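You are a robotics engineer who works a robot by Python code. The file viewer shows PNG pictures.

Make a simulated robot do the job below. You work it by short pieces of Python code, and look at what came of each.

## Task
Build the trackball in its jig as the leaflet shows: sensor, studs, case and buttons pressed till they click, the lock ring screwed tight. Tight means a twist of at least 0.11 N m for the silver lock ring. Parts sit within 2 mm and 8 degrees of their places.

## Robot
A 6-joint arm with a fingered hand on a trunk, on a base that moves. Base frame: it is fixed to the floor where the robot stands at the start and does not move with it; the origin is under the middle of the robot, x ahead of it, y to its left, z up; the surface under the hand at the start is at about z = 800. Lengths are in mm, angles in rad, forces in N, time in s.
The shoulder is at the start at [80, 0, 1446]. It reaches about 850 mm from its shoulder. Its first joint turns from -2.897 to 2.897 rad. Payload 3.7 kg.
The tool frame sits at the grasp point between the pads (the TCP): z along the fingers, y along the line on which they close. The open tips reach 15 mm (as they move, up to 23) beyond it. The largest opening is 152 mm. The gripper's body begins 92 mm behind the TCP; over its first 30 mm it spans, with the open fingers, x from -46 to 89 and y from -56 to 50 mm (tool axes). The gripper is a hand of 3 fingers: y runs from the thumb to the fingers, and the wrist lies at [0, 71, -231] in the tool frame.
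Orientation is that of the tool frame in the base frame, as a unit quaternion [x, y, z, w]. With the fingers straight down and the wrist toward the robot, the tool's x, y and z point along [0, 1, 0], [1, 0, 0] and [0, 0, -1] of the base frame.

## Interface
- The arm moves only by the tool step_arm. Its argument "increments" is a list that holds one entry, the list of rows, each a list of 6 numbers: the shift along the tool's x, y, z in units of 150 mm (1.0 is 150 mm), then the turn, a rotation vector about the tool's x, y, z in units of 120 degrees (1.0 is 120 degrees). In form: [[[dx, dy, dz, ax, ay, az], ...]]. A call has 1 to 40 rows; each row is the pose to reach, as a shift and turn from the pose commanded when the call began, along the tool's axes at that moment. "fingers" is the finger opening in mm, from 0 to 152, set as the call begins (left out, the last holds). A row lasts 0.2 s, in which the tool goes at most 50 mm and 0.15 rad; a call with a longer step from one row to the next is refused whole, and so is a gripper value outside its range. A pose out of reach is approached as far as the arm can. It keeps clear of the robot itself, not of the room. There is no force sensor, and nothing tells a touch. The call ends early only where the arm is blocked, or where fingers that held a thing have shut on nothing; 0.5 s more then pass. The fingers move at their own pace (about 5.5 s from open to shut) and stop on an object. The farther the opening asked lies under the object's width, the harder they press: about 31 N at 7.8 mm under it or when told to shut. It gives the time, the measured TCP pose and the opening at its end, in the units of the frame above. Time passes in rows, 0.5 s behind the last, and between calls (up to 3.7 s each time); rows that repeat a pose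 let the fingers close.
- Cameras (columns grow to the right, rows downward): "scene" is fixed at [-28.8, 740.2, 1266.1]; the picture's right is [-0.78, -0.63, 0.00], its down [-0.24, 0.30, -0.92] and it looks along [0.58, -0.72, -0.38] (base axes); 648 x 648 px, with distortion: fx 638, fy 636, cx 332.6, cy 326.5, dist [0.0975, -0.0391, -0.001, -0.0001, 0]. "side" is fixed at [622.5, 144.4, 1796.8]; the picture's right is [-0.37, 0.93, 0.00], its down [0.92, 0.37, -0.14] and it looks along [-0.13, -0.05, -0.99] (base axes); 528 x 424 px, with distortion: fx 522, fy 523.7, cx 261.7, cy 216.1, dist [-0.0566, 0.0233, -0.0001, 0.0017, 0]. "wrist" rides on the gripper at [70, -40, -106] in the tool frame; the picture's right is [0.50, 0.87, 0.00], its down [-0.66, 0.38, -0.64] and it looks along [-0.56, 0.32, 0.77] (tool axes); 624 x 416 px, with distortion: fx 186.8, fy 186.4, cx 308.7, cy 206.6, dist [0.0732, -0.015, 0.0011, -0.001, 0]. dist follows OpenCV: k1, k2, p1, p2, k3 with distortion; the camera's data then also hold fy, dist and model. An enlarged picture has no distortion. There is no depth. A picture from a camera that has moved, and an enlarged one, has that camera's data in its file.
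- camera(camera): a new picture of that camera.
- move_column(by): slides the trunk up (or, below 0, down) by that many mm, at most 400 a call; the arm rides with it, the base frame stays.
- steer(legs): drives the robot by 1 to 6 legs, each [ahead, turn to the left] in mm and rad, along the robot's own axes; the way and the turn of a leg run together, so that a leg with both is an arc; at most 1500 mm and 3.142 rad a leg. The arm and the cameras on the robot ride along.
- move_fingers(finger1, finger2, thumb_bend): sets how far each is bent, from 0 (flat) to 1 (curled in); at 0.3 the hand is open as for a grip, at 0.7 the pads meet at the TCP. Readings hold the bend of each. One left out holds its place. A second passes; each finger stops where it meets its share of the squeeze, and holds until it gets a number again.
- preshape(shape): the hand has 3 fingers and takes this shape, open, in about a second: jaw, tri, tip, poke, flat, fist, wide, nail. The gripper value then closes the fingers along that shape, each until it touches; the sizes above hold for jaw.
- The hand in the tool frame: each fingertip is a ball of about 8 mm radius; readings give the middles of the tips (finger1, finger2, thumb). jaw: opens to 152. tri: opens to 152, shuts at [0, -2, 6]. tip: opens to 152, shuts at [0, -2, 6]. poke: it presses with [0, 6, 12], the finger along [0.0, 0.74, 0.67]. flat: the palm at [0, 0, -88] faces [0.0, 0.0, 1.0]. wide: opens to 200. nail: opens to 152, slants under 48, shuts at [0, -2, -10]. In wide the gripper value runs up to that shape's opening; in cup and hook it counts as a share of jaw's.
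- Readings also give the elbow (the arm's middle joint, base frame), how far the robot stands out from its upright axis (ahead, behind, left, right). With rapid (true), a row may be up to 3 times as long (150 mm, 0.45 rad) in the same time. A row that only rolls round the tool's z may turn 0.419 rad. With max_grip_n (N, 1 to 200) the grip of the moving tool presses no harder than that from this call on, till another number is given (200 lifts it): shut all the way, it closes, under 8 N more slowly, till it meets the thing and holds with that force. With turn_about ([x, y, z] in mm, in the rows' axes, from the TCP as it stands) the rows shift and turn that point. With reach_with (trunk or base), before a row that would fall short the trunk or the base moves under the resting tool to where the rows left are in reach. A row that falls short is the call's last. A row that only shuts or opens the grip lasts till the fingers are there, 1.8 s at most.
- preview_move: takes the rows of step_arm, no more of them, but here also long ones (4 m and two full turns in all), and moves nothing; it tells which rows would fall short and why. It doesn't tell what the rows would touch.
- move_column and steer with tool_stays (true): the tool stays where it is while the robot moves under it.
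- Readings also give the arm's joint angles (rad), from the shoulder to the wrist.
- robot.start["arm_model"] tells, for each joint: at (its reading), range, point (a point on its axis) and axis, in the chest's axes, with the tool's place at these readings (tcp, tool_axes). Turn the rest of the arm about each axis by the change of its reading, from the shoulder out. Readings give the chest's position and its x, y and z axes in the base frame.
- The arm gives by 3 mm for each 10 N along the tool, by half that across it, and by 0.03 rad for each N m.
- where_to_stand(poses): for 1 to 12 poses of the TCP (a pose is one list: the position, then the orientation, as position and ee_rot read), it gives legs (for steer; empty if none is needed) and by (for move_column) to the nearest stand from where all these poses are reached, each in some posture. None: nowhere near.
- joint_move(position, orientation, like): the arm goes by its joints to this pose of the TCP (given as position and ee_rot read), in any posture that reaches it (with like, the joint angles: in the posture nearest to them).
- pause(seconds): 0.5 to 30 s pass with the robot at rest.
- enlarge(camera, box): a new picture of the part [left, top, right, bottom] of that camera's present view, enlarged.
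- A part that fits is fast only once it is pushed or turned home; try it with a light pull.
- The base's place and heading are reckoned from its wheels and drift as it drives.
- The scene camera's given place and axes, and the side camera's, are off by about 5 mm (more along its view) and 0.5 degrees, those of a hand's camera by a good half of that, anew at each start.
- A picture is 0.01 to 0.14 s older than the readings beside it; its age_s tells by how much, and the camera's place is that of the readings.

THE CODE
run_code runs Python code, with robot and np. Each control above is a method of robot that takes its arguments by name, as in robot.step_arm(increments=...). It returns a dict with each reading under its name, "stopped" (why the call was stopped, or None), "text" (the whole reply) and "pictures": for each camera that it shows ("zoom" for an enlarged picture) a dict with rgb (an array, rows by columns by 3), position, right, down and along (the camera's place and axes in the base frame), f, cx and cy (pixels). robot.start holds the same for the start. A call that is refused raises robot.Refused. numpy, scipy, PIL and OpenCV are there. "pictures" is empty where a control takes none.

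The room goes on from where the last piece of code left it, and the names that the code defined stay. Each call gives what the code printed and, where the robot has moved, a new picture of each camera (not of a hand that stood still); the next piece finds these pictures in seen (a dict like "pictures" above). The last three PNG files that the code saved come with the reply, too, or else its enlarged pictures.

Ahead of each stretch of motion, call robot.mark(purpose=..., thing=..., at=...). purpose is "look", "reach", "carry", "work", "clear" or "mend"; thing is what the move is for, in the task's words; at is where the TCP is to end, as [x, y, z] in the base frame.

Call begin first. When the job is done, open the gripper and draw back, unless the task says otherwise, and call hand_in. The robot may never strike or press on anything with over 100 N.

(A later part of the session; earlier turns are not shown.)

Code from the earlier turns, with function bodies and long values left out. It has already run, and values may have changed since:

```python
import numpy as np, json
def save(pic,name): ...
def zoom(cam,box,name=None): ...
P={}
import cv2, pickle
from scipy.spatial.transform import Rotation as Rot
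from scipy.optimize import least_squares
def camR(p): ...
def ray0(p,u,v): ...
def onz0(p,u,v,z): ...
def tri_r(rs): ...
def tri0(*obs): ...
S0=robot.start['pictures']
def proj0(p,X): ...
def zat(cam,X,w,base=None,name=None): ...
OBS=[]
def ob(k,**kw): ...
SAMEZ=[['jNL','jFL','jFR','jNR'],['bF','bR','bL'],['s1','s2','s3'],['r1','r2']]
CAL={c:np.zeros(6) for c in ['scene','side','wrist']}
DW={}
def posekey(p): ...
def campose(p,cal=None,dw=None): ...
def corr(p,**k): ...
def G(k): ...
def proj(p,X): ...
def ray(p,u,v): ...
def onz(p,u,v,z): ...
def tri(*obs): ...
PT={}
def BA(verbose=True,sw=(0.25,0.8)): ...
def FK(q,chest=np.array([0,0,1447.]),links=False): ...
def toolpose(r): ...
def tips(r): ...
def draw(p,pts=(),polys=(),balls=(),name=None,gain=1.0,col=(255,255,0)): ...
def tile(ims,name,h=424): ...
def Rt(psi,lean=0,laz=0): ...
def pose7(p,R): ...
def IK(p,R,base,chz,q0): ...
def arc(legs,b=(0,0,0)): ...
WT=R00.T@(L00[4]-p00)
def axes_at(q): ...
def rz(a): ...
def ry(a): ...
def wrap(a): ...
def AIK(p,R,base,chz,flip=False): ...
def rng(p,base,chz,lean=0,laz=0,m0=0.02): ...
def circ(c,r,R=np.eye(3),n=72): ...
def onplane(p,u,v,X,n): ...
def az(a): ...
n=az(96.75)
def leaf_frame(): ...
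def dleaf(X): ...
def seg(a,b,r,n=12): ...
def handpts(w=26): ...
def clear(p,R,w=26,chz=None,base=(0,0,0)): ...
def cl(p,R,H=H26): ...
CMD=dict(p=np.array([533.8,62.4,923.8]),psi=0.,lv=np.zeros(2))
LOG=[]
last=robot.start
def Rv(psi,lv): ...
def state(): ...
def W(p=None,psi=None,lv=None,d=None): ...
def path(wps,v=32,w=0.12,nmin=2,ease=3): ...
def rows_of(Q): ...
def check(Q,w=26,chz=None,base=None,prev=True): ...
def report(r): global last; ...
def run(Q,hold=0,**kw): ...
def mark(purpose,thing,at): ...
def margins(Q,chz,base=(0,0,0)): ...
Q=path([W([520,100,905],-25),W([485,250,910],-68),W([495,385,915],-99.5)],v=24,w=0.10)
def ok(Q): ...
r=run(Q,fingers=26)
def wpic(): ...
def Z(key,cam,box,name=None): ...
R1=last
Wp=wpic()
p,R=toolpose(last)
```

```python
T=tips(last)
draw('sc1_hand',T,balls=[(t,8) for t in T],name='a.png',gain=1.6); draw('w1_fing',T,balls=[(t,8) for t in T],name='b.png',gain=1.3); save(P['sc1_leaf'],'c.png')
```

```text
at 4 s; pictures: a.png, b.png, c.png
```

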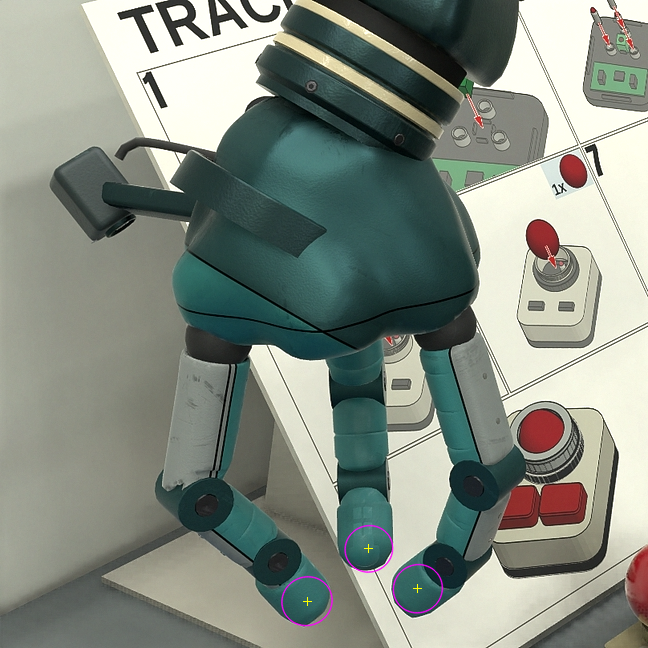

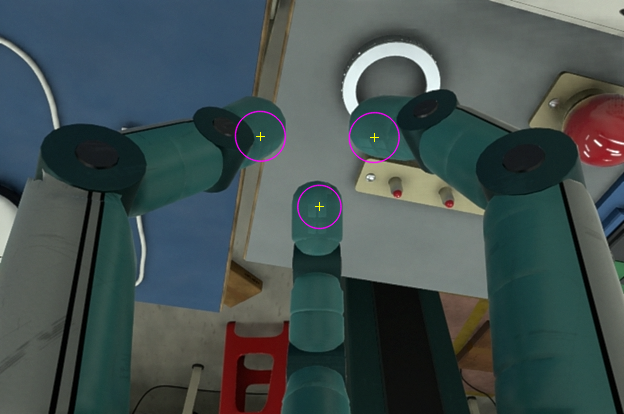

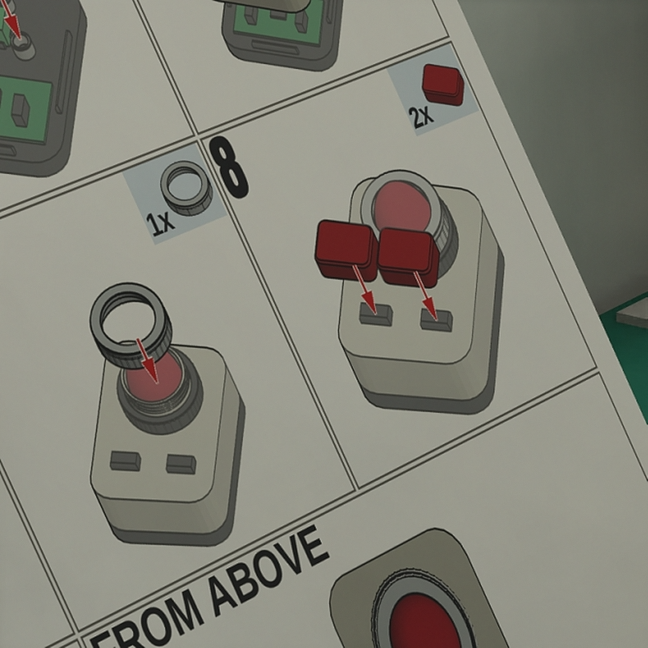

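```python
ob('w1_jig',jFL=(218,93),jFR=(475,150),jNR=(201,362),bL=(216,249),bF=(305,209),bR=(283,262))
ob('w1_st',r2=(134,327),s3=(190,361),s2=(298,381),bs=(517,172)); ob('sc_st6',bs=(116,124))
ob('si1_jig',jNR=(185,35),jNL=(418,94),jFR=(107,324),jFL=(343,385),bR=(224,218),bL=(291,236),bF=(243,284))
BA()
CMD['p']=CMD['p']+[1.0,0,-0.4]
RC=Rt(0).T@camR(S0['wrist']); RC1=Rt(-99.5).T@camR(Wp); print(np.degrees(Rot.from_matrix(RC1@RC.T).as_rotvec()))
MNT=np.array([69.5,-40,-106.])
def truepose(p=None):
    p=p or wpic(); R=camR(p)@RC.T; return p['position']-R@MNT,R
pt,Rtool=truepose(Wp); print(pt,CMD['p'])
# hubs: thumb (scene side +10 tangential), finger2
for nm,a,sg,uvs in (('thumb',270,-1,[(206,506),(277,563)]),('f2',150,1,[(472,484),(443,566)])):
    t=Rtool@az(a+90)
    for uv in uvs:
        X=(onplane('sc1_hand',*uv,pt+t*sg*10,t)-pt)@Rtool; print(nm,round(X@az(a),1),round(X[2],1))
for nm,a,sg,uvs in (('thumb',270,1,[(97,155),(225,126)]),('f1',30,-1,[(522,156),(424,107)])):
    t=Rtool@az(a+90)
    for uv in uvs:
        X=(onplane('w1_fing',*uv,pt+t*sg*10,t)-pt)@Rtool; print(nm,round(X@az(a),1),round(X[2],1))
save(P['si1_hand'],'a.png'); tile([P[k]['rgb'] for k in ('si1_case','si1_br')],'b.png'); tile([P[k]['rgb'] for k in ('si1_bn','si1_bf','si1_seat')],'c.png')
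```

```text
scene [ -0.96   0.4   -1.47   0.69  -4.79 -15.36] +- [2.07 2.05 3.4  1.67 2.21 2.03]
side [-2.38 -1.09 -0.2  -0.16  1.99  4.62] +- [2.55 2.39 3.2  2.45 2.59 2.39]
wrist [ 1.6  -0.15 -0.29 -2.58 -1.78 -1.67] +- [0.84 1.25 1.6  2.01 1.96 2.01]
(np.float64(494.8), np.float64(131.8), np.float64(1029.7)) [ 0.02  0.01 -0.03 -0.12  0.09 -0.15]
(np.float64(571.0), np.float64(413.0), np.float64(1020.2)) [ 0.01 -0.01  0.03 -0.   -0.18  0.07]
bF [470.17  98.29 819.25] +- [0.9  0.79 2.32]
bL [442.44 110.21 819.25] +- [0.99 0.78 2.32]
bR [445.98  80.18 819.24] +- [1.   0.87 2.32]
ball [512.74 223.74 826.35] +- [0.77 0.55 2.32]
bs [510.37 243.63 804.55] +- [0.7  0.54 2.36]
btN [ 459.36 -165.08  808.93] +- [1.41 2.03 2.59]
gs [ 561.84 -230.24  805.33] +- [1.29 2.17 2.63]
jFL [494.05 155.36 806.51] +- [0.78 0.61 2.35]
jFR [506.82  48.36 806.5 ] +- [0.85 0.94 2.35]
jNL [359.31 139.33 806.5 ] +- [1.29 0.88 2.35]
jNR [372.25  32.39 806.49] +- [1.33 1.13 2.35]
lbl [543.3  332.64 806.38] +- [1.18 0.98 2.56]
lens [623.23 379.23 809.95] +- [0.61 0.68 2.39]
ltl [ 691.84  350.02 1064.99] +- [1.27 0.97 2.01]
plF [494.92 -86.95 826.32] +- [1.19 1.66 2.5 ]
plN [455.18 -88.1  825.56] +- [1.27 1.67 2.48]
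r1 [438.62 216.85 808.55] +- [0.96 0.62 2.3 ]
r2 [426.12 321.67 808.54] +- [1.02 0.71 2.3 ]
ring [487.36 338.25 810.24] +- [0.92 0.75 2.36]
s1 [436.42 233.74 819.72] +- [0.97 0.61 2.27]
s2 [432.28 269.32 819.72] +- [0.98 0.62 2.27]
s3 [428.   304.82 819.74] +- [1.   0.67 2.27]
big [('si_case', 'plN', 0.4), ('si_case', 'btN', 0.61), ('w0_case', 'plF', 0.56), ('w0_case', 'btN', 0.75), ('w0_case', 'gs', 0.47), ('si_studs', 'ball', 0.63), ('si_sens', 'ltl', 1.33)]
[0.08 0.16 0.1 ]
[496.12 385.26 913.95] [496.  385.  914.6]
thumb 53.1 -43.1
thumb 32.6 -15.4
f2 52.1 -43.9
f2 39.1 -11.4
thumb 52.5 -42.2
thumb 31.7 -14.9
f1 52.1 -42.1
f1 38.8 -11.2
at 4 s; pictures: a.png, b.png, c.png
```

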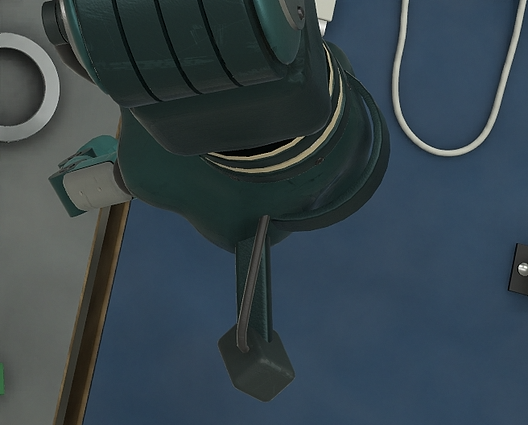

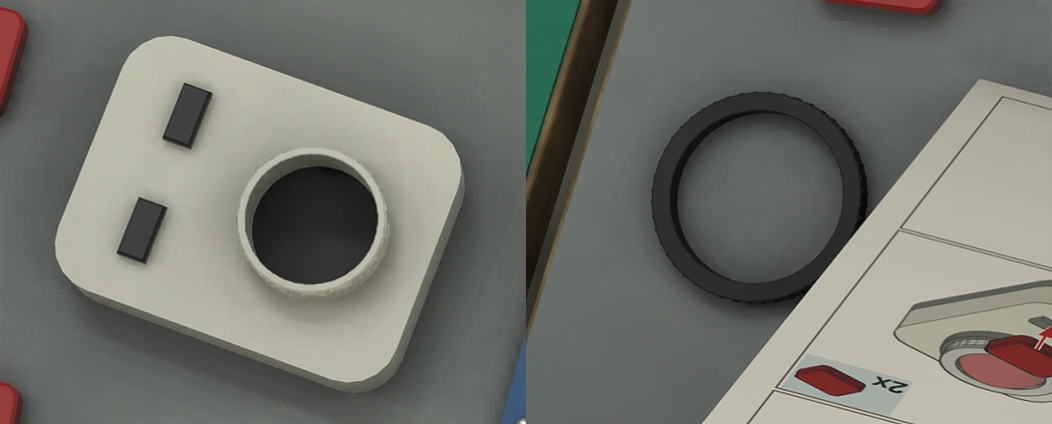

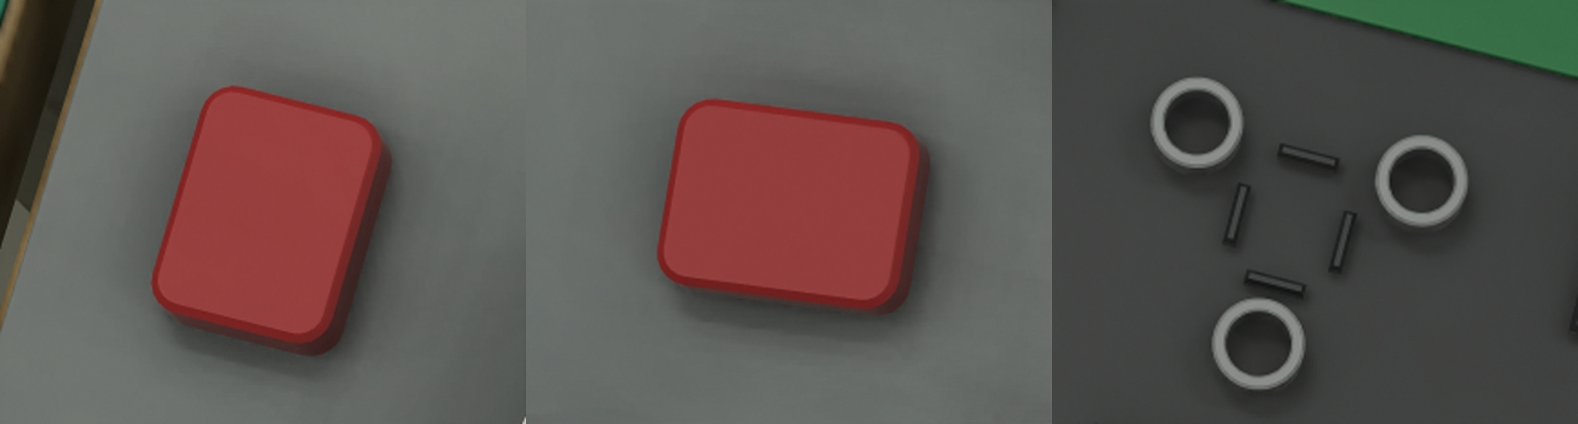

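```python
def handpts(w=26):
    H=[]; rt=w/2+8; u=(rt-21)/63
    for z in np.linspace(-92,-137,10): H+=[np.r_[q,4] for q in circ([0,0,z],46)]
    for a in (30,150,270):
        d=az(a); k=[d*39+[0,0,-95],d*(52.5+20*np.sign(u)*abs(u)**0.7)+[0,0,-43-9*u],d*(39+40*u)+[0,0,-11-7*u],d*rt+[0,0,6.3]]
        for i in range(3): H+=seg(k[i],k[i+1],11)
        H+=[np.r_[k[1],14],np.r_[k[2],13]]
    H+=seg([70,-40,-110],[78,-45,-120],16,3)+seg([70,-40,-118],[25,-15,-125],9)
    H+=seg([0,5,-150],WT,40)+[np.r_[WT,50]]
    return np.array(H)
H26=handpts(26)
print([round(cl(CMD['p']+[d,0,0],Rt(-99.5),H26)[0]) for d in (0,20,40,60,70)])
print([AIK(CMD['p']+[60,0,0],Rt(-99.5),(60,0,0),z)[1].round(2) for z in (1447,1350,1250,1180)])
```

```text
[64, 48, 32, 17, 9]
[np.float64(0.12), np.float64(0.55), np.float64(0.44), np.float64(0.29)]
at 4 s; pictures: none, as the robot has not moved
```

```python
mark('reach','sensor',[623,380,818])
r=robot.steer(legs=[[60,0]],tool_stays=True); report(r)
r=robot.move_column(by=-260,tool_stays=True); report(r)
Wp=wpic(); pt,Rtool=truepose(Wp); print(pt,np.degrees(Rot.from_matrix(Rtool@Rt(-99.5).T).as_rotvec()))
```

```text
t 6.5 stopped None pos [494.6 385.1 914.1] meas-cmd [-1.4  0.1 -0.5] rot err deg [-0.02 -0.23 -0.14] w 25.5 chest [59.8, 0.1, 1445.4] base [57.6, 0.3, -0.001]
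   tips [[17.3, 11.3, 6.4], [-17.7, 11.1, 6.2], [-0.9, -20.7, 6.7]] bend [0.63, 0.63, 0.63] q [-0.744, 0.529, 0.0, 1.08, 0.466, -1.07, 2.368]
t 10.9 stopped None pos [494.9 386.5 915.1] meas-cmd [-1.1  1.5  0.5] rot err deg [ 0.1  -0.24 -0.14] w 25.5 chest [60.3, -0.3, 1185.9] base [57.6, 0.3, -0.001]
   tips [[17.3, 11.3, 6.4], [-17.7, 11.1, 6.2], [-0.9, -20.7, 6.7]] bend [0.63, 0.63, 0.63] q [-0.744, 0.789, 0.0, 1.635, 0.417, -1.813, 2.712]
[496.09 386.68 915.02] [ 0.2  -0.22 -0.14]
at 11 s; pictures: scene, wrist, side
```

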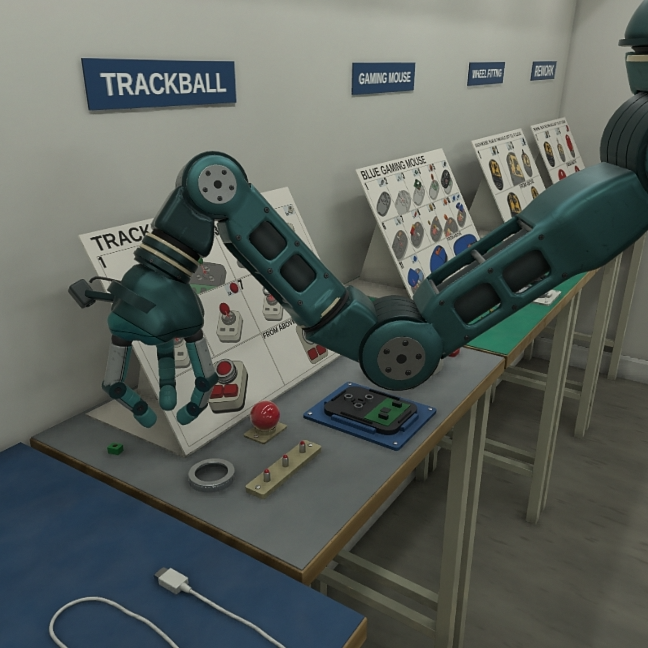

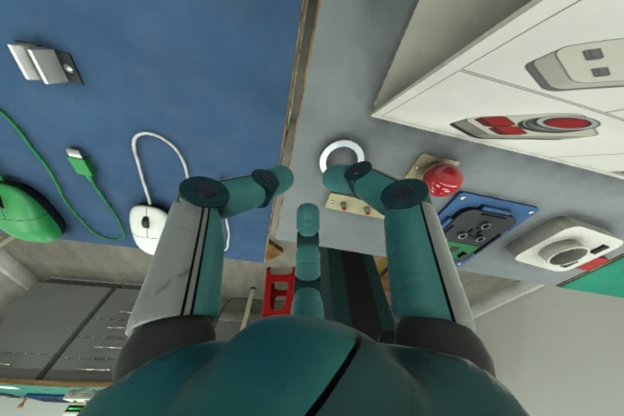

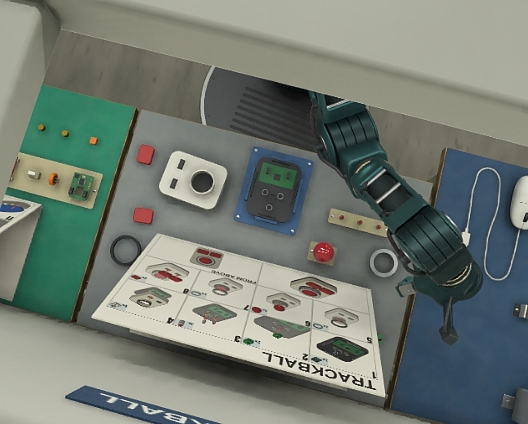

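```python
Z('w2_jig','wrist',[425,175,555,275]); Z('w2_st','wrist',[305,130,440,220])
def match(k0,uv,k1,uv1=None,h=14,s=20):
    a=cv2.getRectSubPix(P[k0]['rgb'],(2*h+1,2*h+1),tuple(map(float,uv))); uv1=uv if uv1 is None else uv1
    b=cv2.getRectSubPix(P[k1]['rgb'],(2*(h+s)+1,)*2,tuple(map(float,uv1)))
    m=cv2.matchTemplate(b,a,cv2.TM_CCOEFF_NORMED); j,i=np.unravel_index(m.argmax(),m.shape)
    f=lambda x,y,z:0.5*(x-z)/(x-2*y+z)
    return np.array(uv1)+[i-s+f(*m[j,i-1:i+2]),j-s+f(*m[j-1:j+2,i])],m.max()
for o in list(OBS):
    if o[0] in('w1_jig','w1_st'):
        k=o[0].replace('w1','w2'); uv,sc=match(o[0],o[2:4],k); OBS.append((k,o[1],uv[0],uv[1],1.))
        print(o[1],uv,round(sc,2),onz(k,*uv,PT[o[1]][2])-onz(o[0],*o[2:4],PT[o[1]][2]))
```

```text
jFL [216.52  95.91] 0.99 [-1.32  0.5   0.  ]
jFR [472.91 153.16] 0.99 [-1.44  0.38  0.  ]
jNR [200.09 364.21] 0.99 [-1.68  0.49  0.  ]
bL [215.09 251.33] 0.96 [-1.4   0.36  0.  ]
bF [303.1  211.83] 0.97 [-1.54  0.44  0.  ]
bR [282.15 264.41] 0.94 [-1.39  0.26  0.  ]
r2 [134.43 328.95] 0.95 [-1.22  0.87  0.  ]
s3 [190.3  362.96] 0.98 [-1.25  0.78  0.  ]
s2 [297.9  383.12] 0.98 [-1.29  0.69  0.  ]
bs [515.97 175.65] 0.98 [-1.21  0.58  0.  ]
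at 11 s; pictures: 077_zoom.png, 078_zoom.png
```

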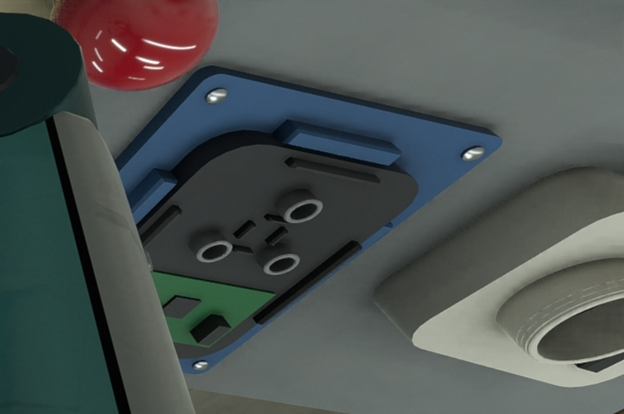

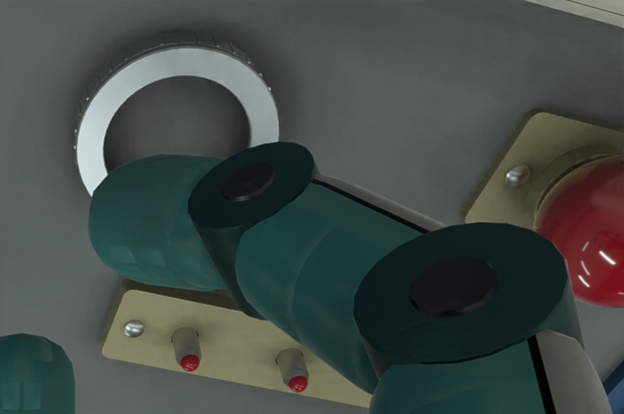

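```python
def reanchor(d,prefixes):
    for k,p in P.items():
        if k.split('_')[0] in prefixes: p['position']=p['position']+d
reanchor(np.array([-1.35,0.5,0]),['w0','w1']); BA(False,sw=(0.35,1.0)); print(CAL['wrist'],PT['lens'])
CMD['p']=np.array([496.1,386.0,915.0])
LV=10*az(95)[:2]; Rs=Rv(-99.5,LV)
sens=np.r_[PT['lens'][:2],812.]; g=sens-Rs@[0,0,6.4]; print('grasp',g,cl(g,Rs,H26))
hov=g-Rs@[0,0,22]+3*n
Q=path([W([575,405,885],-99.5,LV*0.8),W(hov,-99.5,LV)],v=16); check(Q,26,prev=False)
def elbow(Q,chz=None):
    chz=chz or last['chest position'][2]; b=last['robot x, y, heading']
    return np.array([FK(AIK(q[:3],Rv(q[3],q[4:]),b,chz)[0],np.array([b[0],b[1],chz]),True)[2][2] for q in Q])
print(elbow(Q)[:,2].min(),[round(cl(q[:3],Rv(q[3],q[4:]),H26)[0]) for q in Q])
```

```text
[ 1.9  -0.15 -0.5  -3.09 -1.93 -1.9 ] [622.07 379.68 810.35]
grasp [621.98 380.79 818.3 ] (np.float64(6.271720364309406), array([  4.,  46., -92.]))
rows 12 min joint margin 0.076 at 11 leaflet 11.4 at 11
976.8772743555207 [60, 53, 44, 35, 27, 23, 22, 23, 27, 19, 14, 11]
at 11 s; pictures: none, as the robot has not moved
```

```python
LV=10*az(102)[:2]; Rs=Rv(-99.5,LV); g=sens-Rs@[0,0,6.4]; hov=g-Rs@[0,0,18]+3*n
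print(cl(g,Rs,H26),AIK(g,Rs,(58,0,0),1186))
Qt=path([W([575,405,885],-99.5,LV*0.8),W(hov,-99.5,LV),W(g,-99.5,LV)],v=16)
if ok(Qt):
    Q=path([W([575,405,885],-99.5,LV*0.8),W(hov,-99.5,LV)],v=16); check(Q,26,prev=False); r=run(Q,hold=1)
    Wp=wpic(); pt,Rtool=truepose(Wp); print(pt,np.degrees(Rot.from_matrix(Rtool@Rs.T).as_rotvec()))
    P['w3_s']=zat('wrist',PT['lens'],110,Wp,'a.png'); P['sc3_s']=zat('scene',PT['lens']+[0,0,20],100,name='b.png'); P['sc3_h']=zat('scene',PT['lens']+[0,0,90],230,name='c.png')
```

```text
(np.float64(5.647118414602728), array([  4.,  46., -92.])) (array([-0.65,  1.08,  0.  ,  0.63,  0.33, -1.28,  2.34]), np.float64(0.11331173445238392))
rows 12 min joint margin 0.119 at 11 leaflet 10.7 at 11
t 13.8 stopped None pos [620.1 387.1 833.9] meas-cmd [-0.74  0.29 -2.13] rot err deg [-0.2  -0.22 -0.17] w 25.5 chest [60.2, -0.4, 1186.0] base [57.6, 0.3, -0.001]
   tips [[17.3, 11.3, 6.4], [-17.7, 11.1, 6.2], [-0.9, -20.7, 6.7]] bend [0.63, 0.63, 0.63] q [-0.661, 1.077, 0.0, 0.695, 0.318, -1.333, 2.37]
[620.61 385.23 836.69] [-0.03 -0.39 -0.16]
at 14 s; pictures: scene, wrist, side, a.png, b.png, c.png
```

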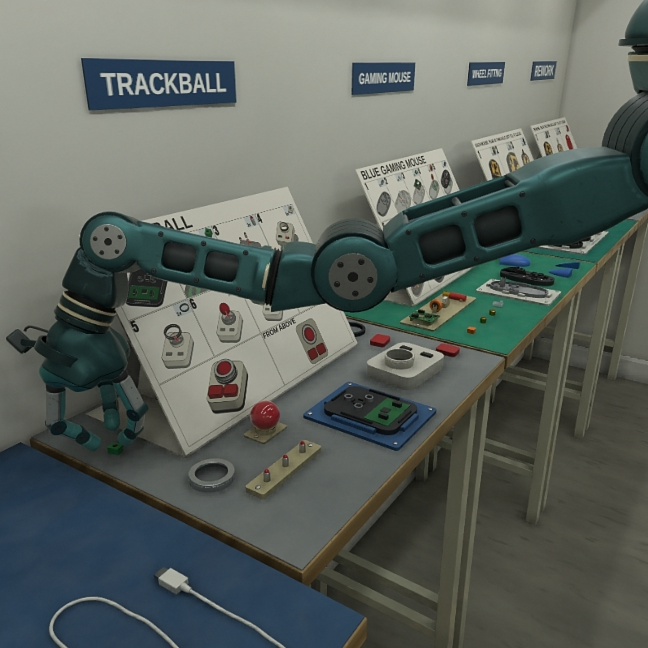

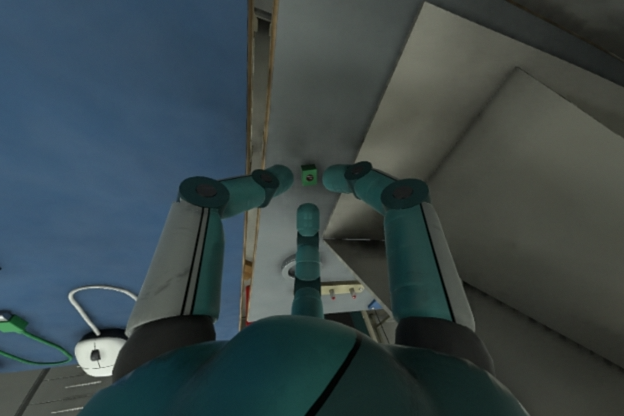

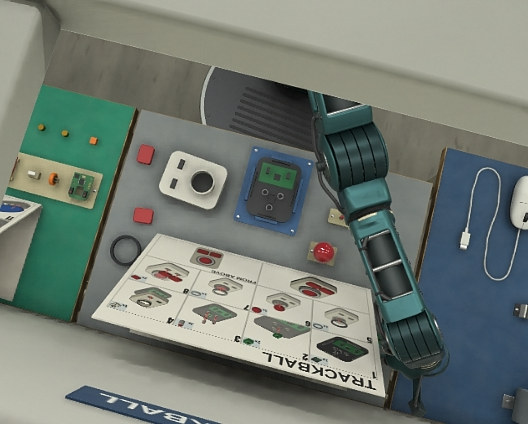

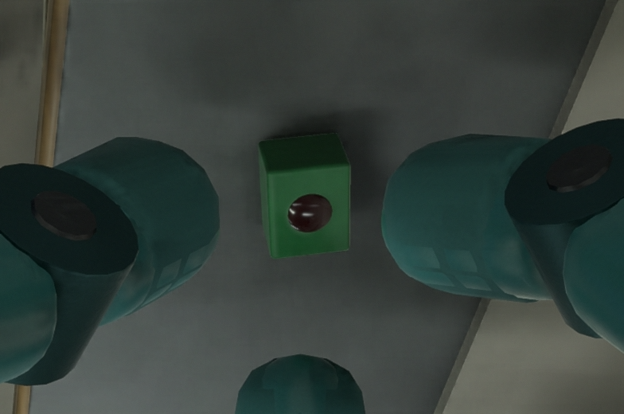

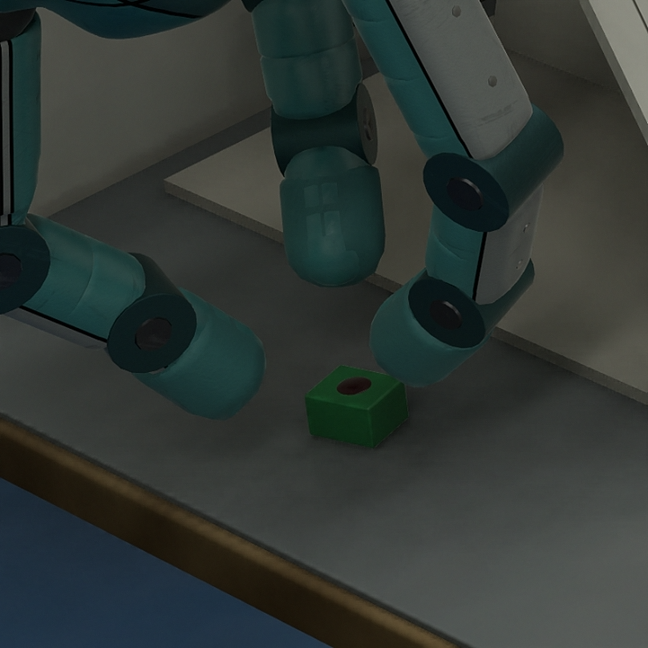

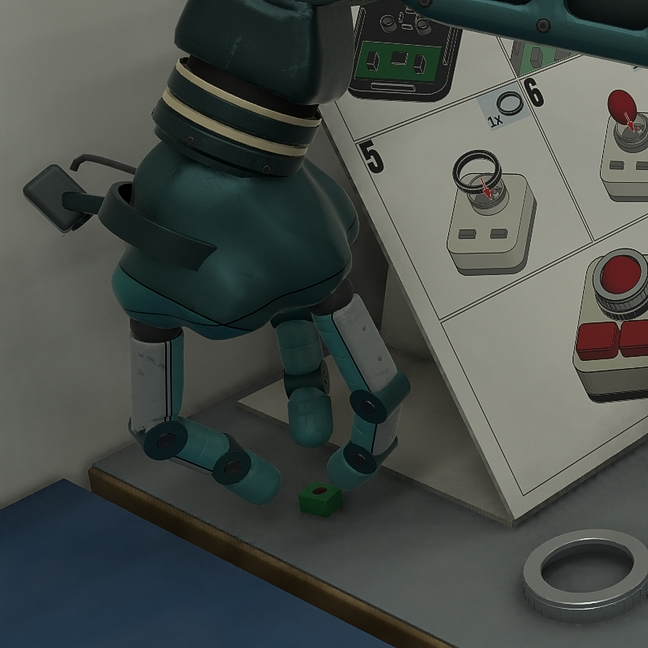

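```python
rr=robot.camera(camera='wrist'); print(rr['text'])
ob('w3_s',lens=(310,212),cA=(350,166,1.5),cB=(349,249,1.5),cC=(271,258,1.5),cD=(267,174,1.5),cDb=(260,143,2))
ob('sc_sens2',cA=(291,236,1.5),cB=(444,267,1.5),cC=(359,345,1.5),cD=(204,311,1.5),cDb=(217,405,2))
SAMEZ.append(['cA','cB','cC','cD'])
P['w3_st']=zat('wrist',PT['s3'],104,Wp); draw('w3_st',[PT[k] for k in('s1','s2','s3','r1','r2','lbl')],name='c.png')
BA(False,sw=(0.35,1.0)); print(CAL); print({k:PT[k] for k in('lens','cA','cB','cC','cD','cDb')})
T=pt+np.array(last['fingertips'])@Rtool.T; print(T)
draw('sc3_s',T,balls=[(t,8) for t in T],name='a.png',gain=2); draw('w3_s',T,balls=[(t,8) for t in T],name='b.png',gain=1.6);
```

```text
taken
{'scene': array([ -2.58,  -0.61,  -1.23,   1.82,  -2.73, -14.13]), 'side': array([-2.12, -1.24, -0.06,  0.84,  3.34,  6.99]), 'wrist': array([ 2.07,  0.95, -2.48, -3.38, -3.25, -0.3 ])}
{'lens': array([622.3 , 379.15, 813.19]), 'cA': array([630.9 , 376.35, 813.06]), 'cB': array([617.63, 371.03, 813.05]), 'cC': array([613.16, 381.92, 813.03]), 'cD': array([626.6 , 387.22, 813.05]), 'cDb': array([626.69, 387.09, 804.15])}
[[635.97 370.35 833.43]
 [601.55 376.25 831.13]
 [623.57 404.35 826.7 ]]
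at 14 s; pictures: c.png, a.png, b.png
```

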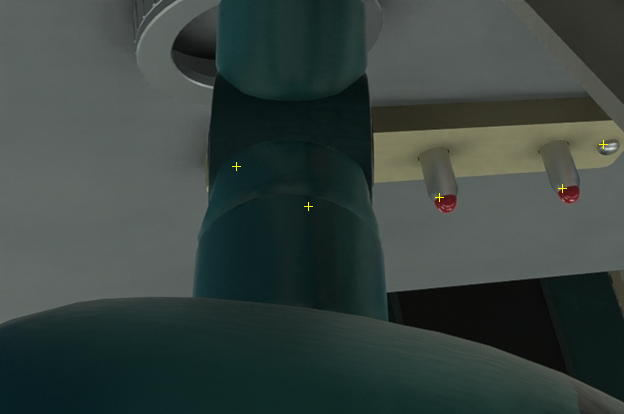

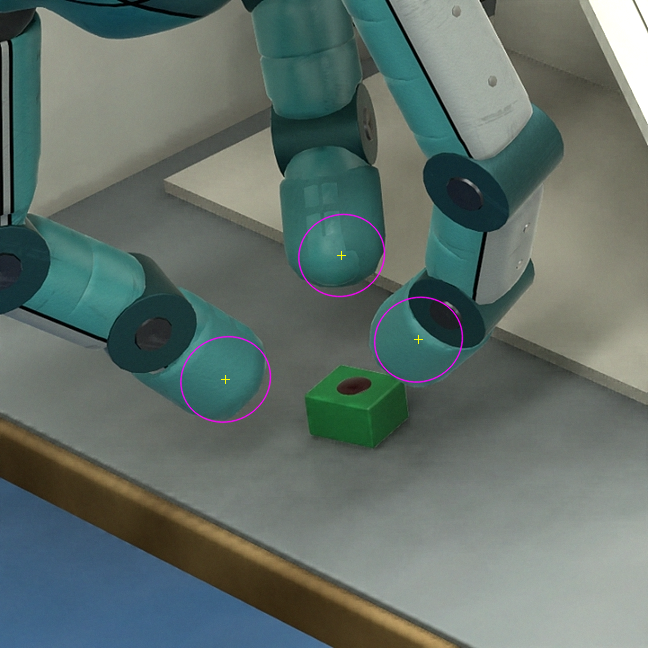

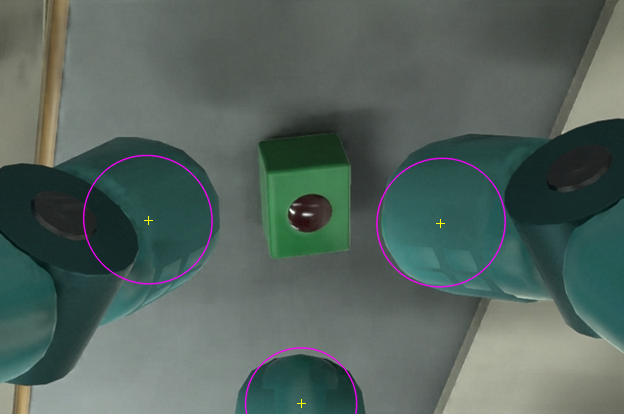

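```python
W2=wpic()
for p in (Wp,P['w3_s'],P['w3_st'],W2): 
    a,b=truepose(p); print(a,np.degrees(Rot.from_matrix(b@Rs.T).as_rotvec()),p['age_s'])
print(CMD)
for k in P:
    if k[0]=='w': print(k,P[k]['position'],P[k]['along'])
P['w3_s2']=zat('wrist',[622.07,379.68,810.35],110,Wp,'a.png'); P['sc3_s2']=zat('scene',np.array([622.07,379.68,810.35])+[0,0,20],100,name='b.png')
print(match('w3_s',(310,212),'w3_s2',h=30),match('sc3_s',(152,333),'sc3_s2',h=30),match('sc3_s',(354,386),'sc3_s2',h=20))
```

```text
[620.61 385.23 836.69] [-0.03 -0.39 -0.16] 0.043
[620.61 385.23 836.69] [-0.03 -0.39 -0.16] 0.043
[620.61 385.23 836.69] [-0.03 -0.39 -0.16] 0.043
[620.61 385.23 836.69] [-0.03 -0.39 -0.16] 0.043
{'p': array([620.84, 386.81, 836.03]), 'psi': -99.5, 'lv': array([-2.08,  9.78])}
w0_jig [ 493.45  132.3  1029.7 ] [ 0.32 -0.56 -0.77]
w0_case [ 493.45  132.3  1029.7 ] [ 0.32 -0.56 -0.77]
w0_leaf [ 493.45  132.3  1029.7 ] [ 0.32 -0.56 -0.77]
w0_seat [ 493.45  132.3  1029.7 ] [ 0.32 -0.56 -0.77]
w0_t0 [ 493.45  132.3  1029.7 ] [ 0.32 -0.56 -0.77]
w0_t1 [ 493.45  132.3  1029.7 ] [ 0.32 -0.56 -0.77]
w0_t2 [ 493.45  132.3  1029.7 ] [ 0.32 -0.56 -0.77]
w0_left [ 493.45  132.3  1029.7 ] [ 0.32 -0.56 -0.77]
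w1_jig [ 569.65  413.5  1020.2 ] [-0.6  -0.22 -0.77]
w1_st [ 569.65  413.5  1020.2 ] [-0.6  -0.22 -0.77]
w1_fing [ 569.65  413.5  1020.2 ] [-0.6  -0.22 -0.77]
w2_jig [ 570.9  414.1 1021.4] [-0.6  -0.22 -0.77]
w2_st [ 570.9  414.1 1021.4] [-0.6  -0.22 -0.77]
w3_s [691.4 430.9 939.5] [-0.57 -0.35 -0.74]
w3_st [691.4 430.9 939.5] [-0.57 -0.35 -0.74]
(array([310., 212.]), np.float32(0.99833745)) (array([152.  , 332.99]), np.float32(0.9835105)) (array([354.01, 386.  ]), np.float32(0.99564534))
at 14 s; pictures: a.png, b.png
```

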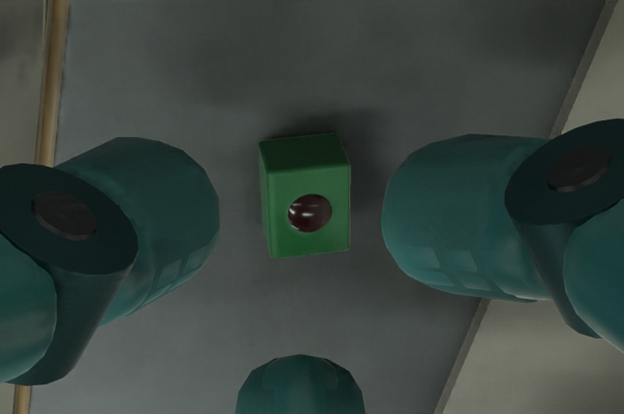

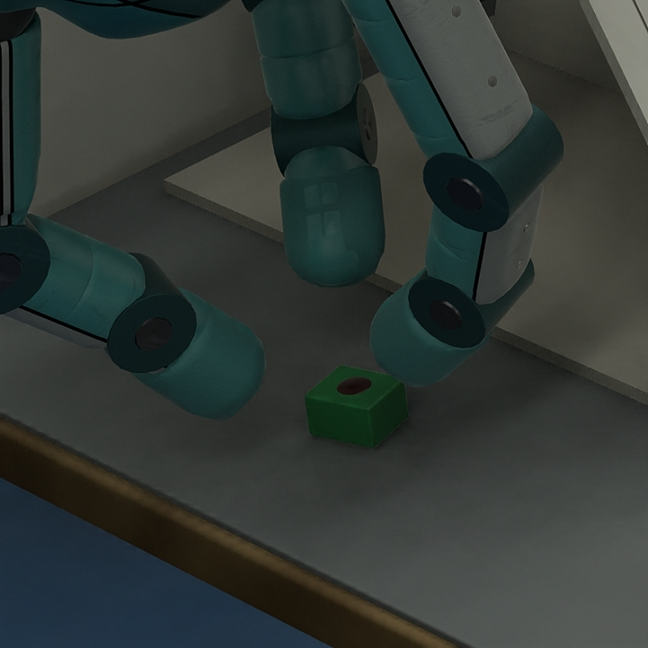

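```python
for s,r_ in LOG:
    c=np.array(r_['chest position']); a,b=FK(r_['joint angles'],c); print('cmd',s[:3],'read',r_['position'],'fk',a)
ob('w3_st',s2=(446,203),s1=(570,194),r1=(608,147))
BA(True,sw=(1.0,2.5))
```

```text
cmd [495. 385. 915.] read [494.5, 384.8, 914.1] fk [495.82 385.24 915.92]
cmd [496.  385.  914.6] read [494.6, 385.1, 914.1] fk [494.27 385.46 913.13]
cmd [496.  385.  914.6] read [494.9, 386.5, 915.1] fk [495.1  385.19 914.23]
cmd [620.84 386.81 836.03] read [620.1, 387.1, 833.9] fk [619.89 385.71 834.82]
scene [ -1.49  -0.    -1.64   0.87  -3.85 -15.64] +- [2.09 2.03 3.23 1.62 2.22 1.91]
side [-1.76 -1.35  0.33  0.55  2.57  5.5 ] +- [2.48 2.42 3.11 2.48 2.6  2.35]
wrist [ 1.49  0.15 -0.75 -2.35 -1.45 -0.84] +- [0.99 1.27 1.61 1.92 2.29 2.18]
(np.float64(493.4), np.float64(132.3), np.float64(1029.7)) [ 0.3   0.08 -0.5  -1.16 -0.07 -0.48]
(np.float64(569.6), np.float64(413.5), np.float64(1020.2)) [ 0.34  0.06 -0.12 -0.46 -0.28  0.26]
(np.float64(570.9), np.float64(414.1), np.float64(1021.4)) [ 0.55  0.22  0.22 -0.59  0.07 -0.67]
(np.float64(691.4), np.float64(430.9), np.float64(939.5)) [-0.79 -0.32  0.3   1.13 -0.41  0.48]
bF [469.01  99.14 820.66] +- [1.15 1.05 2.15]
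bL [441.39 111.03 820.64] +- [1.21 1.05 2.15]
bR [444.9   81.07 820.64] +- [1.23 1.1  2.15]
ball [511.67 224.3  827.61] +- [1.04 0.91 2.14]
bs [509.27 244.23 805.86] +- [0.98 0.89 2.18]
btN [ 458.07 -163.75  810.46] +- [1.61 2.06 2.42]
cA [630.7  376.67 810.96] +- [0.91 0.97 2.18]
cB [617.45 371.32 810.95] +- [0.91 0.96 2.18]
cC [612.99 382.2  810.93] +- [0.93 0.98 2.18]
cD [626.4  387.52 810.96] +- [0.92 0.98 2.18]
cDb [626.49 387.39 802.04] +- [0.94 1.   2.22]
gs [ 560.3  -228.84  806.9 ] +- [1.52 2.18 2.44]
jFL [492.92 156.07 807.91] +- [1.06 0.95 2.18]
jFR [505.57  49.25 807.91] +- [1.14 1.16 2.18]
jNL [358.41 140.18 807.91] +- [1.44 1.12 2.18]
jNR [371.28  33.4  807.9 ] +- [1.49 1.31 2.18]
lbl [542.26 333.   807.61] +- [1.36 1.21 2.39]
lens [622.12 379.45 811.08] +- [0.89 0.95 2.18]
ltl [ 690.84  350.25 1065.65] +- [1.36 1.13 1.93]
plF [493.64 -85.8  827.77] +- [1.42 1.75 2.34]
plN [453.96 -86.91 827.01] +- [1.48 1.75 2.32]
r1 [437.66 217.54 809.75] +- [1.17 0.95 2.14]
r2 [425.27 322.13 809.76] +- [1.2  0.99 2.13]
ring [486.41 338.65 811.48] +- [1.13 1.02 2.19]
s1 [435.5  234.3  821.09] +- [1.17 0.94 2.11]
s2 [431.35 269.92 821.07] +- [1.17 0.94 2.11]
s3 [427.11 305.34 821.08] +- [1.19 0.97 2.11]
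big [('si_case', 'plN', 0.41), ('si_case', 'btN', 0.62), ('w0_case', 'plF', 0.59), ('w0_case', 'plN', 0.44), ('w0_case', 'btN', 0.82), ('si_studs', 'ball', 0.63), ('si_sens', 'ltl', 1.24)]
at 14 s; pictures: none, as the robot has not moved
```

```python
HANDPT={}  # name -> (wrist pic key, tool-frame point, sigma)
POSEPRIOR={} # wrist pic key -> list of (tool position, sigma)
def handpose(k,cal=None,dw=None):
    z={'wrist':np.zeros(6)}; o,R=campose(G(k),z,dw); R=R@RC.T; return o-R@MNT,R
from scipy.sparse import lil_matrix
def BA(verbose=True,sw=(1.0,2.5)):
    from collections import Counter
    cnt=Counter(o[1] for o in OBS); names=sorted(n for n in cnt if cnt[n]>1 or n in HANDPT)
    obs=[o for o in OBS if o[1] in names]; ni={n:i for i,n in enumerate(names)}
    keys=sorted({posekey(P[o[0]]) for o in obs if P[o[0]]['cam']=='wrist'})
    def init(n):
        if n in PT: return PT[n]
        if n in HANDPT: a,b=handpose(HANDPT[n][0]); return a+b@HANDPT[n][1]
        return tri(*[(o[0],o[2],o[3]) for o in obs if o[1]==n])[0]
    X0=[init(n) for n in names]; cams=['scene','side','wrist']
    D=np.array([camR(P[o[0]]).T@ray0(P[o[0]],o[2],o[3])[1] for o in obs]); pk=sorted({o[0] for o in obs}); pi=np.array([pk.index(o[0]) for o in obs]); xi=np.array([ni[o[1]] for o in obs])
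    sg=np.array([np.hypot(0.08,0.7*np.linalg.norm(X0[ni[o[1]]]-P[o[0]]['position'])/P[o[0]]['f'])*o[4] for o in obs])
    def unpack(x): return {c:x[6*i:6*i+6] for i,c in enumerate(cams)},{k:x[18+6*i:24+6*i] for i,k in enumerate(keys)},x[18+6*len(keys):].reshape(-1,3)
    def res(x,raw=False):
        cal,dw,X=unpack(x); cache={}; O=[];RR=[]
        for k in pk:
            kk=(P[k]['cam'],posekey(P[k]))
            if kk not in cache: cache[kk]=campose(P[k],cal,dw)
            O.append(cache[kk][0]); RR.append(cache[kk][1])
        e=np.cross(np.einsum('ni,nij->nj',X[xi]-np.array(O)[pi],np.array(RR)[pi]),D)
        if raw: return e
        r=[(e/sg[:,None]).ravel()]
        for c in cams: r.append(cal[c]/((0.6 if c=='wrist' else 1)*np.array([3,3,5,7,7,7])))
        for k in keys: r.append(dw[k]/np.array([sw[0]]*3+[sw[1]]*3))
        for g_ in SAMEZ:
            z=np.array([X[ni[n]][2] for n in g_ if n in ni]); r.append((z-z.mean())/0.08)
        for n,(k,t,s) in HANDPT.items():
            a,b=handpose(k,cal,dw); r.append((a+b@t-X[ni[n]])/s)
        for k,L in POSEPRIOR.items():
            a,b=handpose(k,cal,dw)
            for q,s in L: r.append((a-q)/s)
        return np.concatenate(r)
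    x0=np.r_[np.concatenate([CAL[c] for c in cams]),np.ravel([DW.get(k,np.zeros(6)) for k in keys]),np.ravel(X0)]
    s=least_squares(res,x0,loss='soft_l1',f_scale=2,max_nfev=40)
    cal,dw,X=unpack(s.x); CAL.update(cal); DW.update(dw); PT.update(zip(names,X))
    cs,_,ps=unpack(np.sqrt(np.diag(np.linalg.pinv(s.jac.T@s.jac))))
    if verbose:
        for c in cams: print(c,cal[c],'+-',cs[c])
        for k in keys: print(np.array(k),dw[k])
        print('bF',PT['bF'],ps[ni['bF']])
        print('big',[(o[0],o[1],round(float(np.linalg.norm(e)),2)) for o,e in zip(obs,res(s.x,True)) if np.linalg.norm(e)>0.5])
k=648/500
ob('sc_t0',h0f1=(275*k,303*k,4)); ob('sc_t1',h0f2=(281*k,321*k,4)); ob('sc_t2',h0th=(271*k,325*k,4)); ob('w0_t1',h0f2=(316,210,4))
ob('sc1_hand',h1f1=(365,546,2),h1f2=(417,591,2),h1th=(305,600,2))
ob('sc3_s',h3f1=(335,245,3),h3f2=(415,341,4),h3th=(220,373,4)); ob('w3_s',h3f1=(446,215,4),h3f2=(300,411,3),h3th=(155,213,4))
for i,key,r_ in ((0,'w0_jig',robot.start),(1,'w1_jig',R1),(3,'w3_s',last)):
    for j,nm in enumerate(('f1','f2','th')): HANDPT[f'h{i}{nm}']=(key,np.array(r_['fingertips'][j]),0.5)
POSEPRIOR['w3_s']=[(np.array(last['position']),1.2),(CMD['p'].copy(),1.5)]
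POSEPRIOR['w2_jig']=[(np.array([494.9,386.5,915.1]),1.2)]
POSEPRIOR['w1_jig']=[(np.array(R1['position'])+[-1.35,.5,0],1.2)]
POSEPRIOR['w0_jig']=[(np.array(robot.start['position'])+[-1.35,.5,0],1.2)]
BA(); hp,hR=handpose('w3_s'); print('hand',hp,'cmd',CMD['p'],np.degrees(Rot.from_matrix(hR@Rs.T).as_rotvec()))
C=np.array([PT[k] for k in('cA','cB','cC','cD')]); print(C.mean(0),PT['lens'],PT['cDb']); d=C[0]-C[1]+C[3]-C[2]; print(np.degrees(np.arctan2(d[1],d[0])),np.linalg.norm(d)/2,np.linalg.norm(C[3]-C[0]+C[2]-C[1])/2)
print([PT[k] for k in('h3f1','h3f2','h3th')])
```

```text
scene [ -0.31   0.07  -3.21   0.55  -4.07 -15.82] +- [1.63 1.29 1.88 1.43 1.91 1.56]
side [-2.24 -1.74 -0.35  1.32  3.49  5.17] +- [2.53 2.43 2.17 2.44 2.61 1.99]
wrist [ 1.04  0.88 -0.65 -2.57 -2.22 -1.68] +- [0.41 0.43 0.62 1.84 2.04 1.94]
[ 493.4  132.3 1029.7] [ 0.09 -1.02 -0.8   0.15 -0.6  -1.17]
[ 569.6  413.5 1020.2] [ 0.17  0.26  0.15 -0.22 -0.07  0.55]
[ 570.9  414.1 1021.4] [ 0.41  0.37  0.46 -0.54  0.15 -0.43]
[691.4 430.9 939.5] [-1.01 -0.36  0.74  0.99  0.09  0.78]
bF [467.74  99.11 820.48] [0.66 0.71 0.61]
big [('si_case', 'btN', 0.63), ('w0_case', 'plF', 0.65), ('w0_case', 'btN', 0.82), ('si_studs', 'ball', 0.66), ('si_sens', 'ltl', 1.32), ('sc_t0', 'h0f1', 0.55), ('w0_t1', 'h0f2', 0.78), ('sc1_hand', 'h1f1', 0.54), ('sc1_hand', 'h1f2', 0.54), ('sc3_s', 'h3f2', 1.16)]
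hand [620.22 385.96 835.66] cmd [620.84 386.81 836.03] [-0.04 -0.46 -0.18]
[620.69 379.73 810.78] [620.92 379.74 810.91] [625.29 387.71 801.85]
21.878160289819224 14.387757666093242 11.72017979059865
[array([636.08, 371.19, 832.51]), array([600.27, 377.18, 830.04]), array([623.54, 404.89, 825.45])]
at 14 s; pictures: none, as the robot has not moved
```

```python
OFF=CMD['p']-hp
LV=9*az(100)[:2]; psi=-98.5; Rs=Rv(psi,LV)
c=np.r_[C.mean(0)[:2],812.9]+1.2*az(201.5); g=c-Rs@[0,0,6.4]; print(g,cl(g,Rs,H26),AIK(g,Rs,(58,0,0),1186)[1])
Q=path([W(g+OFF,psi,LV)],v=5); mark('reach','sensor',g); r=run(Q,hold=1,fingers=21)
def shots(tag,X,ww=110,sw=80,side=0,gain=1.6):
    global Wp
    Wp=wpic(); P[f'w{tag}_f']=Wp; a,b=truepose(Wp); print('cam-pose minus cmd',a-CMD['p'])
    P[f'w{tag}_s']=zat('wrist',X,ww,Wp); P[f'sc{tag}_s']=zat('scene',X,sw)
    draw(f'w{tag}_s',name='a.png',gain=gain*0.85); draw(f'sc{tag}_s',name='b.png',gain=gain)
    if side: P[f'si{tag}_s']=zat('side',X,side,name='c.png')
shots(4,c,gain=2)
```

```text
[619.4  380.27 819.22] (np.float64(3.497566205190793), array([  4.,  46., -92.])) 0.13408475130925468
t 15.3 stopped None pos [618.7 381.  818.4] meas-cmd [-1.31 -0.12 -1.19] rot err deg [ 0.12 -0.11 -0.23] w 20.3 chest [60.2, -0.4, 1186.0] base [57.6, 0.3, -0.001]
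   tips [[16.0, 8.9, 5.9], [-16.0, 8.3, 5.5], [-0.7, -17.9, 5.9]] bend [0.65, 0.65, 0.65] q [-0.644, 1.047, 0.0, 0.698, 0.356, -1.318, 2.332]
cam-pose minus cmd [-0.54 -0.69 -0.66]
at 15 s; pictures: scene, wrist, side, a.png, b.png
```

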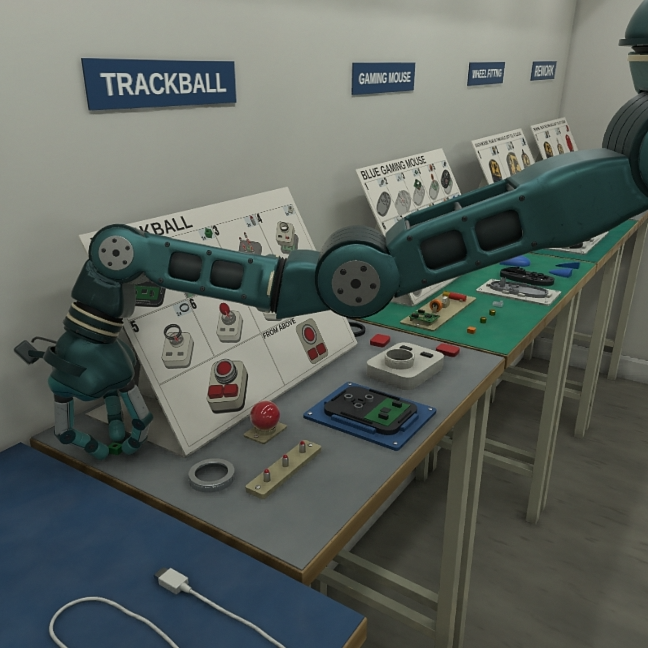

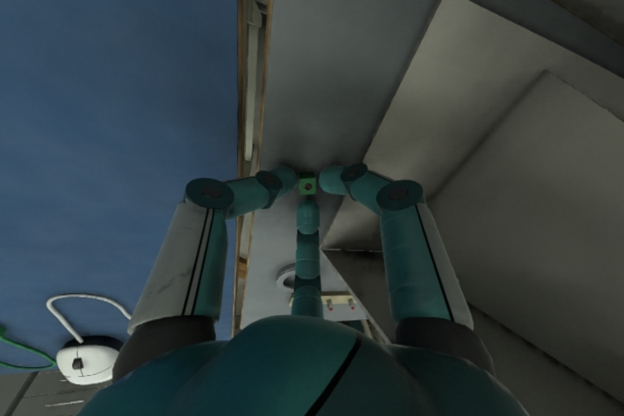

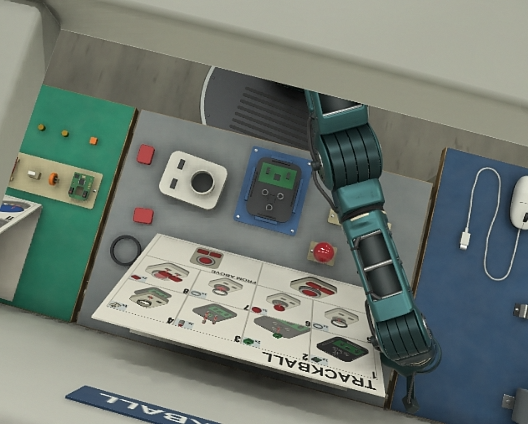

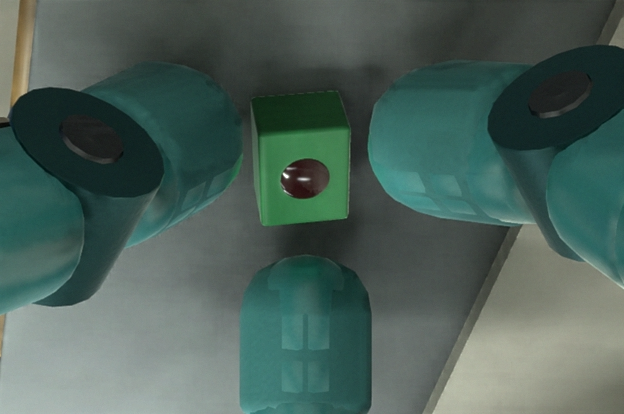

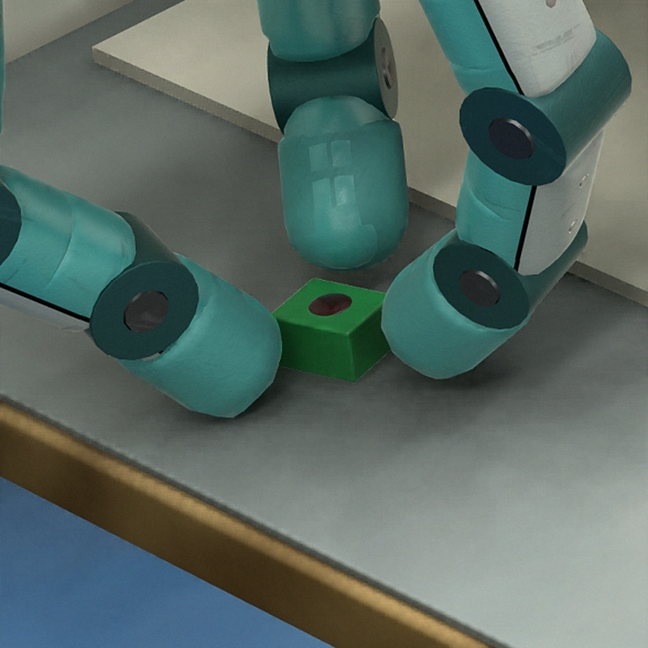

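```python
Q=path([W(d=[0,-0.3,-0.9])],v=1); r=run(Q,hold=4,fingers=0,max_grip_n=6)
shots(5,c,gain=2)
```

```text
t 17.5 stopped None pos [619.  380.7 819.3] meas-cmd [-1.01 -0.12  0.61] rot err deg [ 0.1  -0.32  0.01] w 7.8 chest [59.0, -1.1, 1187.4] base [57.6, 0.3, -0.001]
   tips [[10.6, 6.6, 4.8], [-8.4, 5.3, 6.8], [0.6, -12.3, 5.4]] bend [0.69, 0.69, 0.68] q [-0.644, 1.047, 0.0, 0.702, 0.354, -1.321, 2.332]
cam-pose minus cmd [-0.9  -0.25  2.2 ]
at 18 s; pictures: scene, wrist, side, a.png, b.png
```

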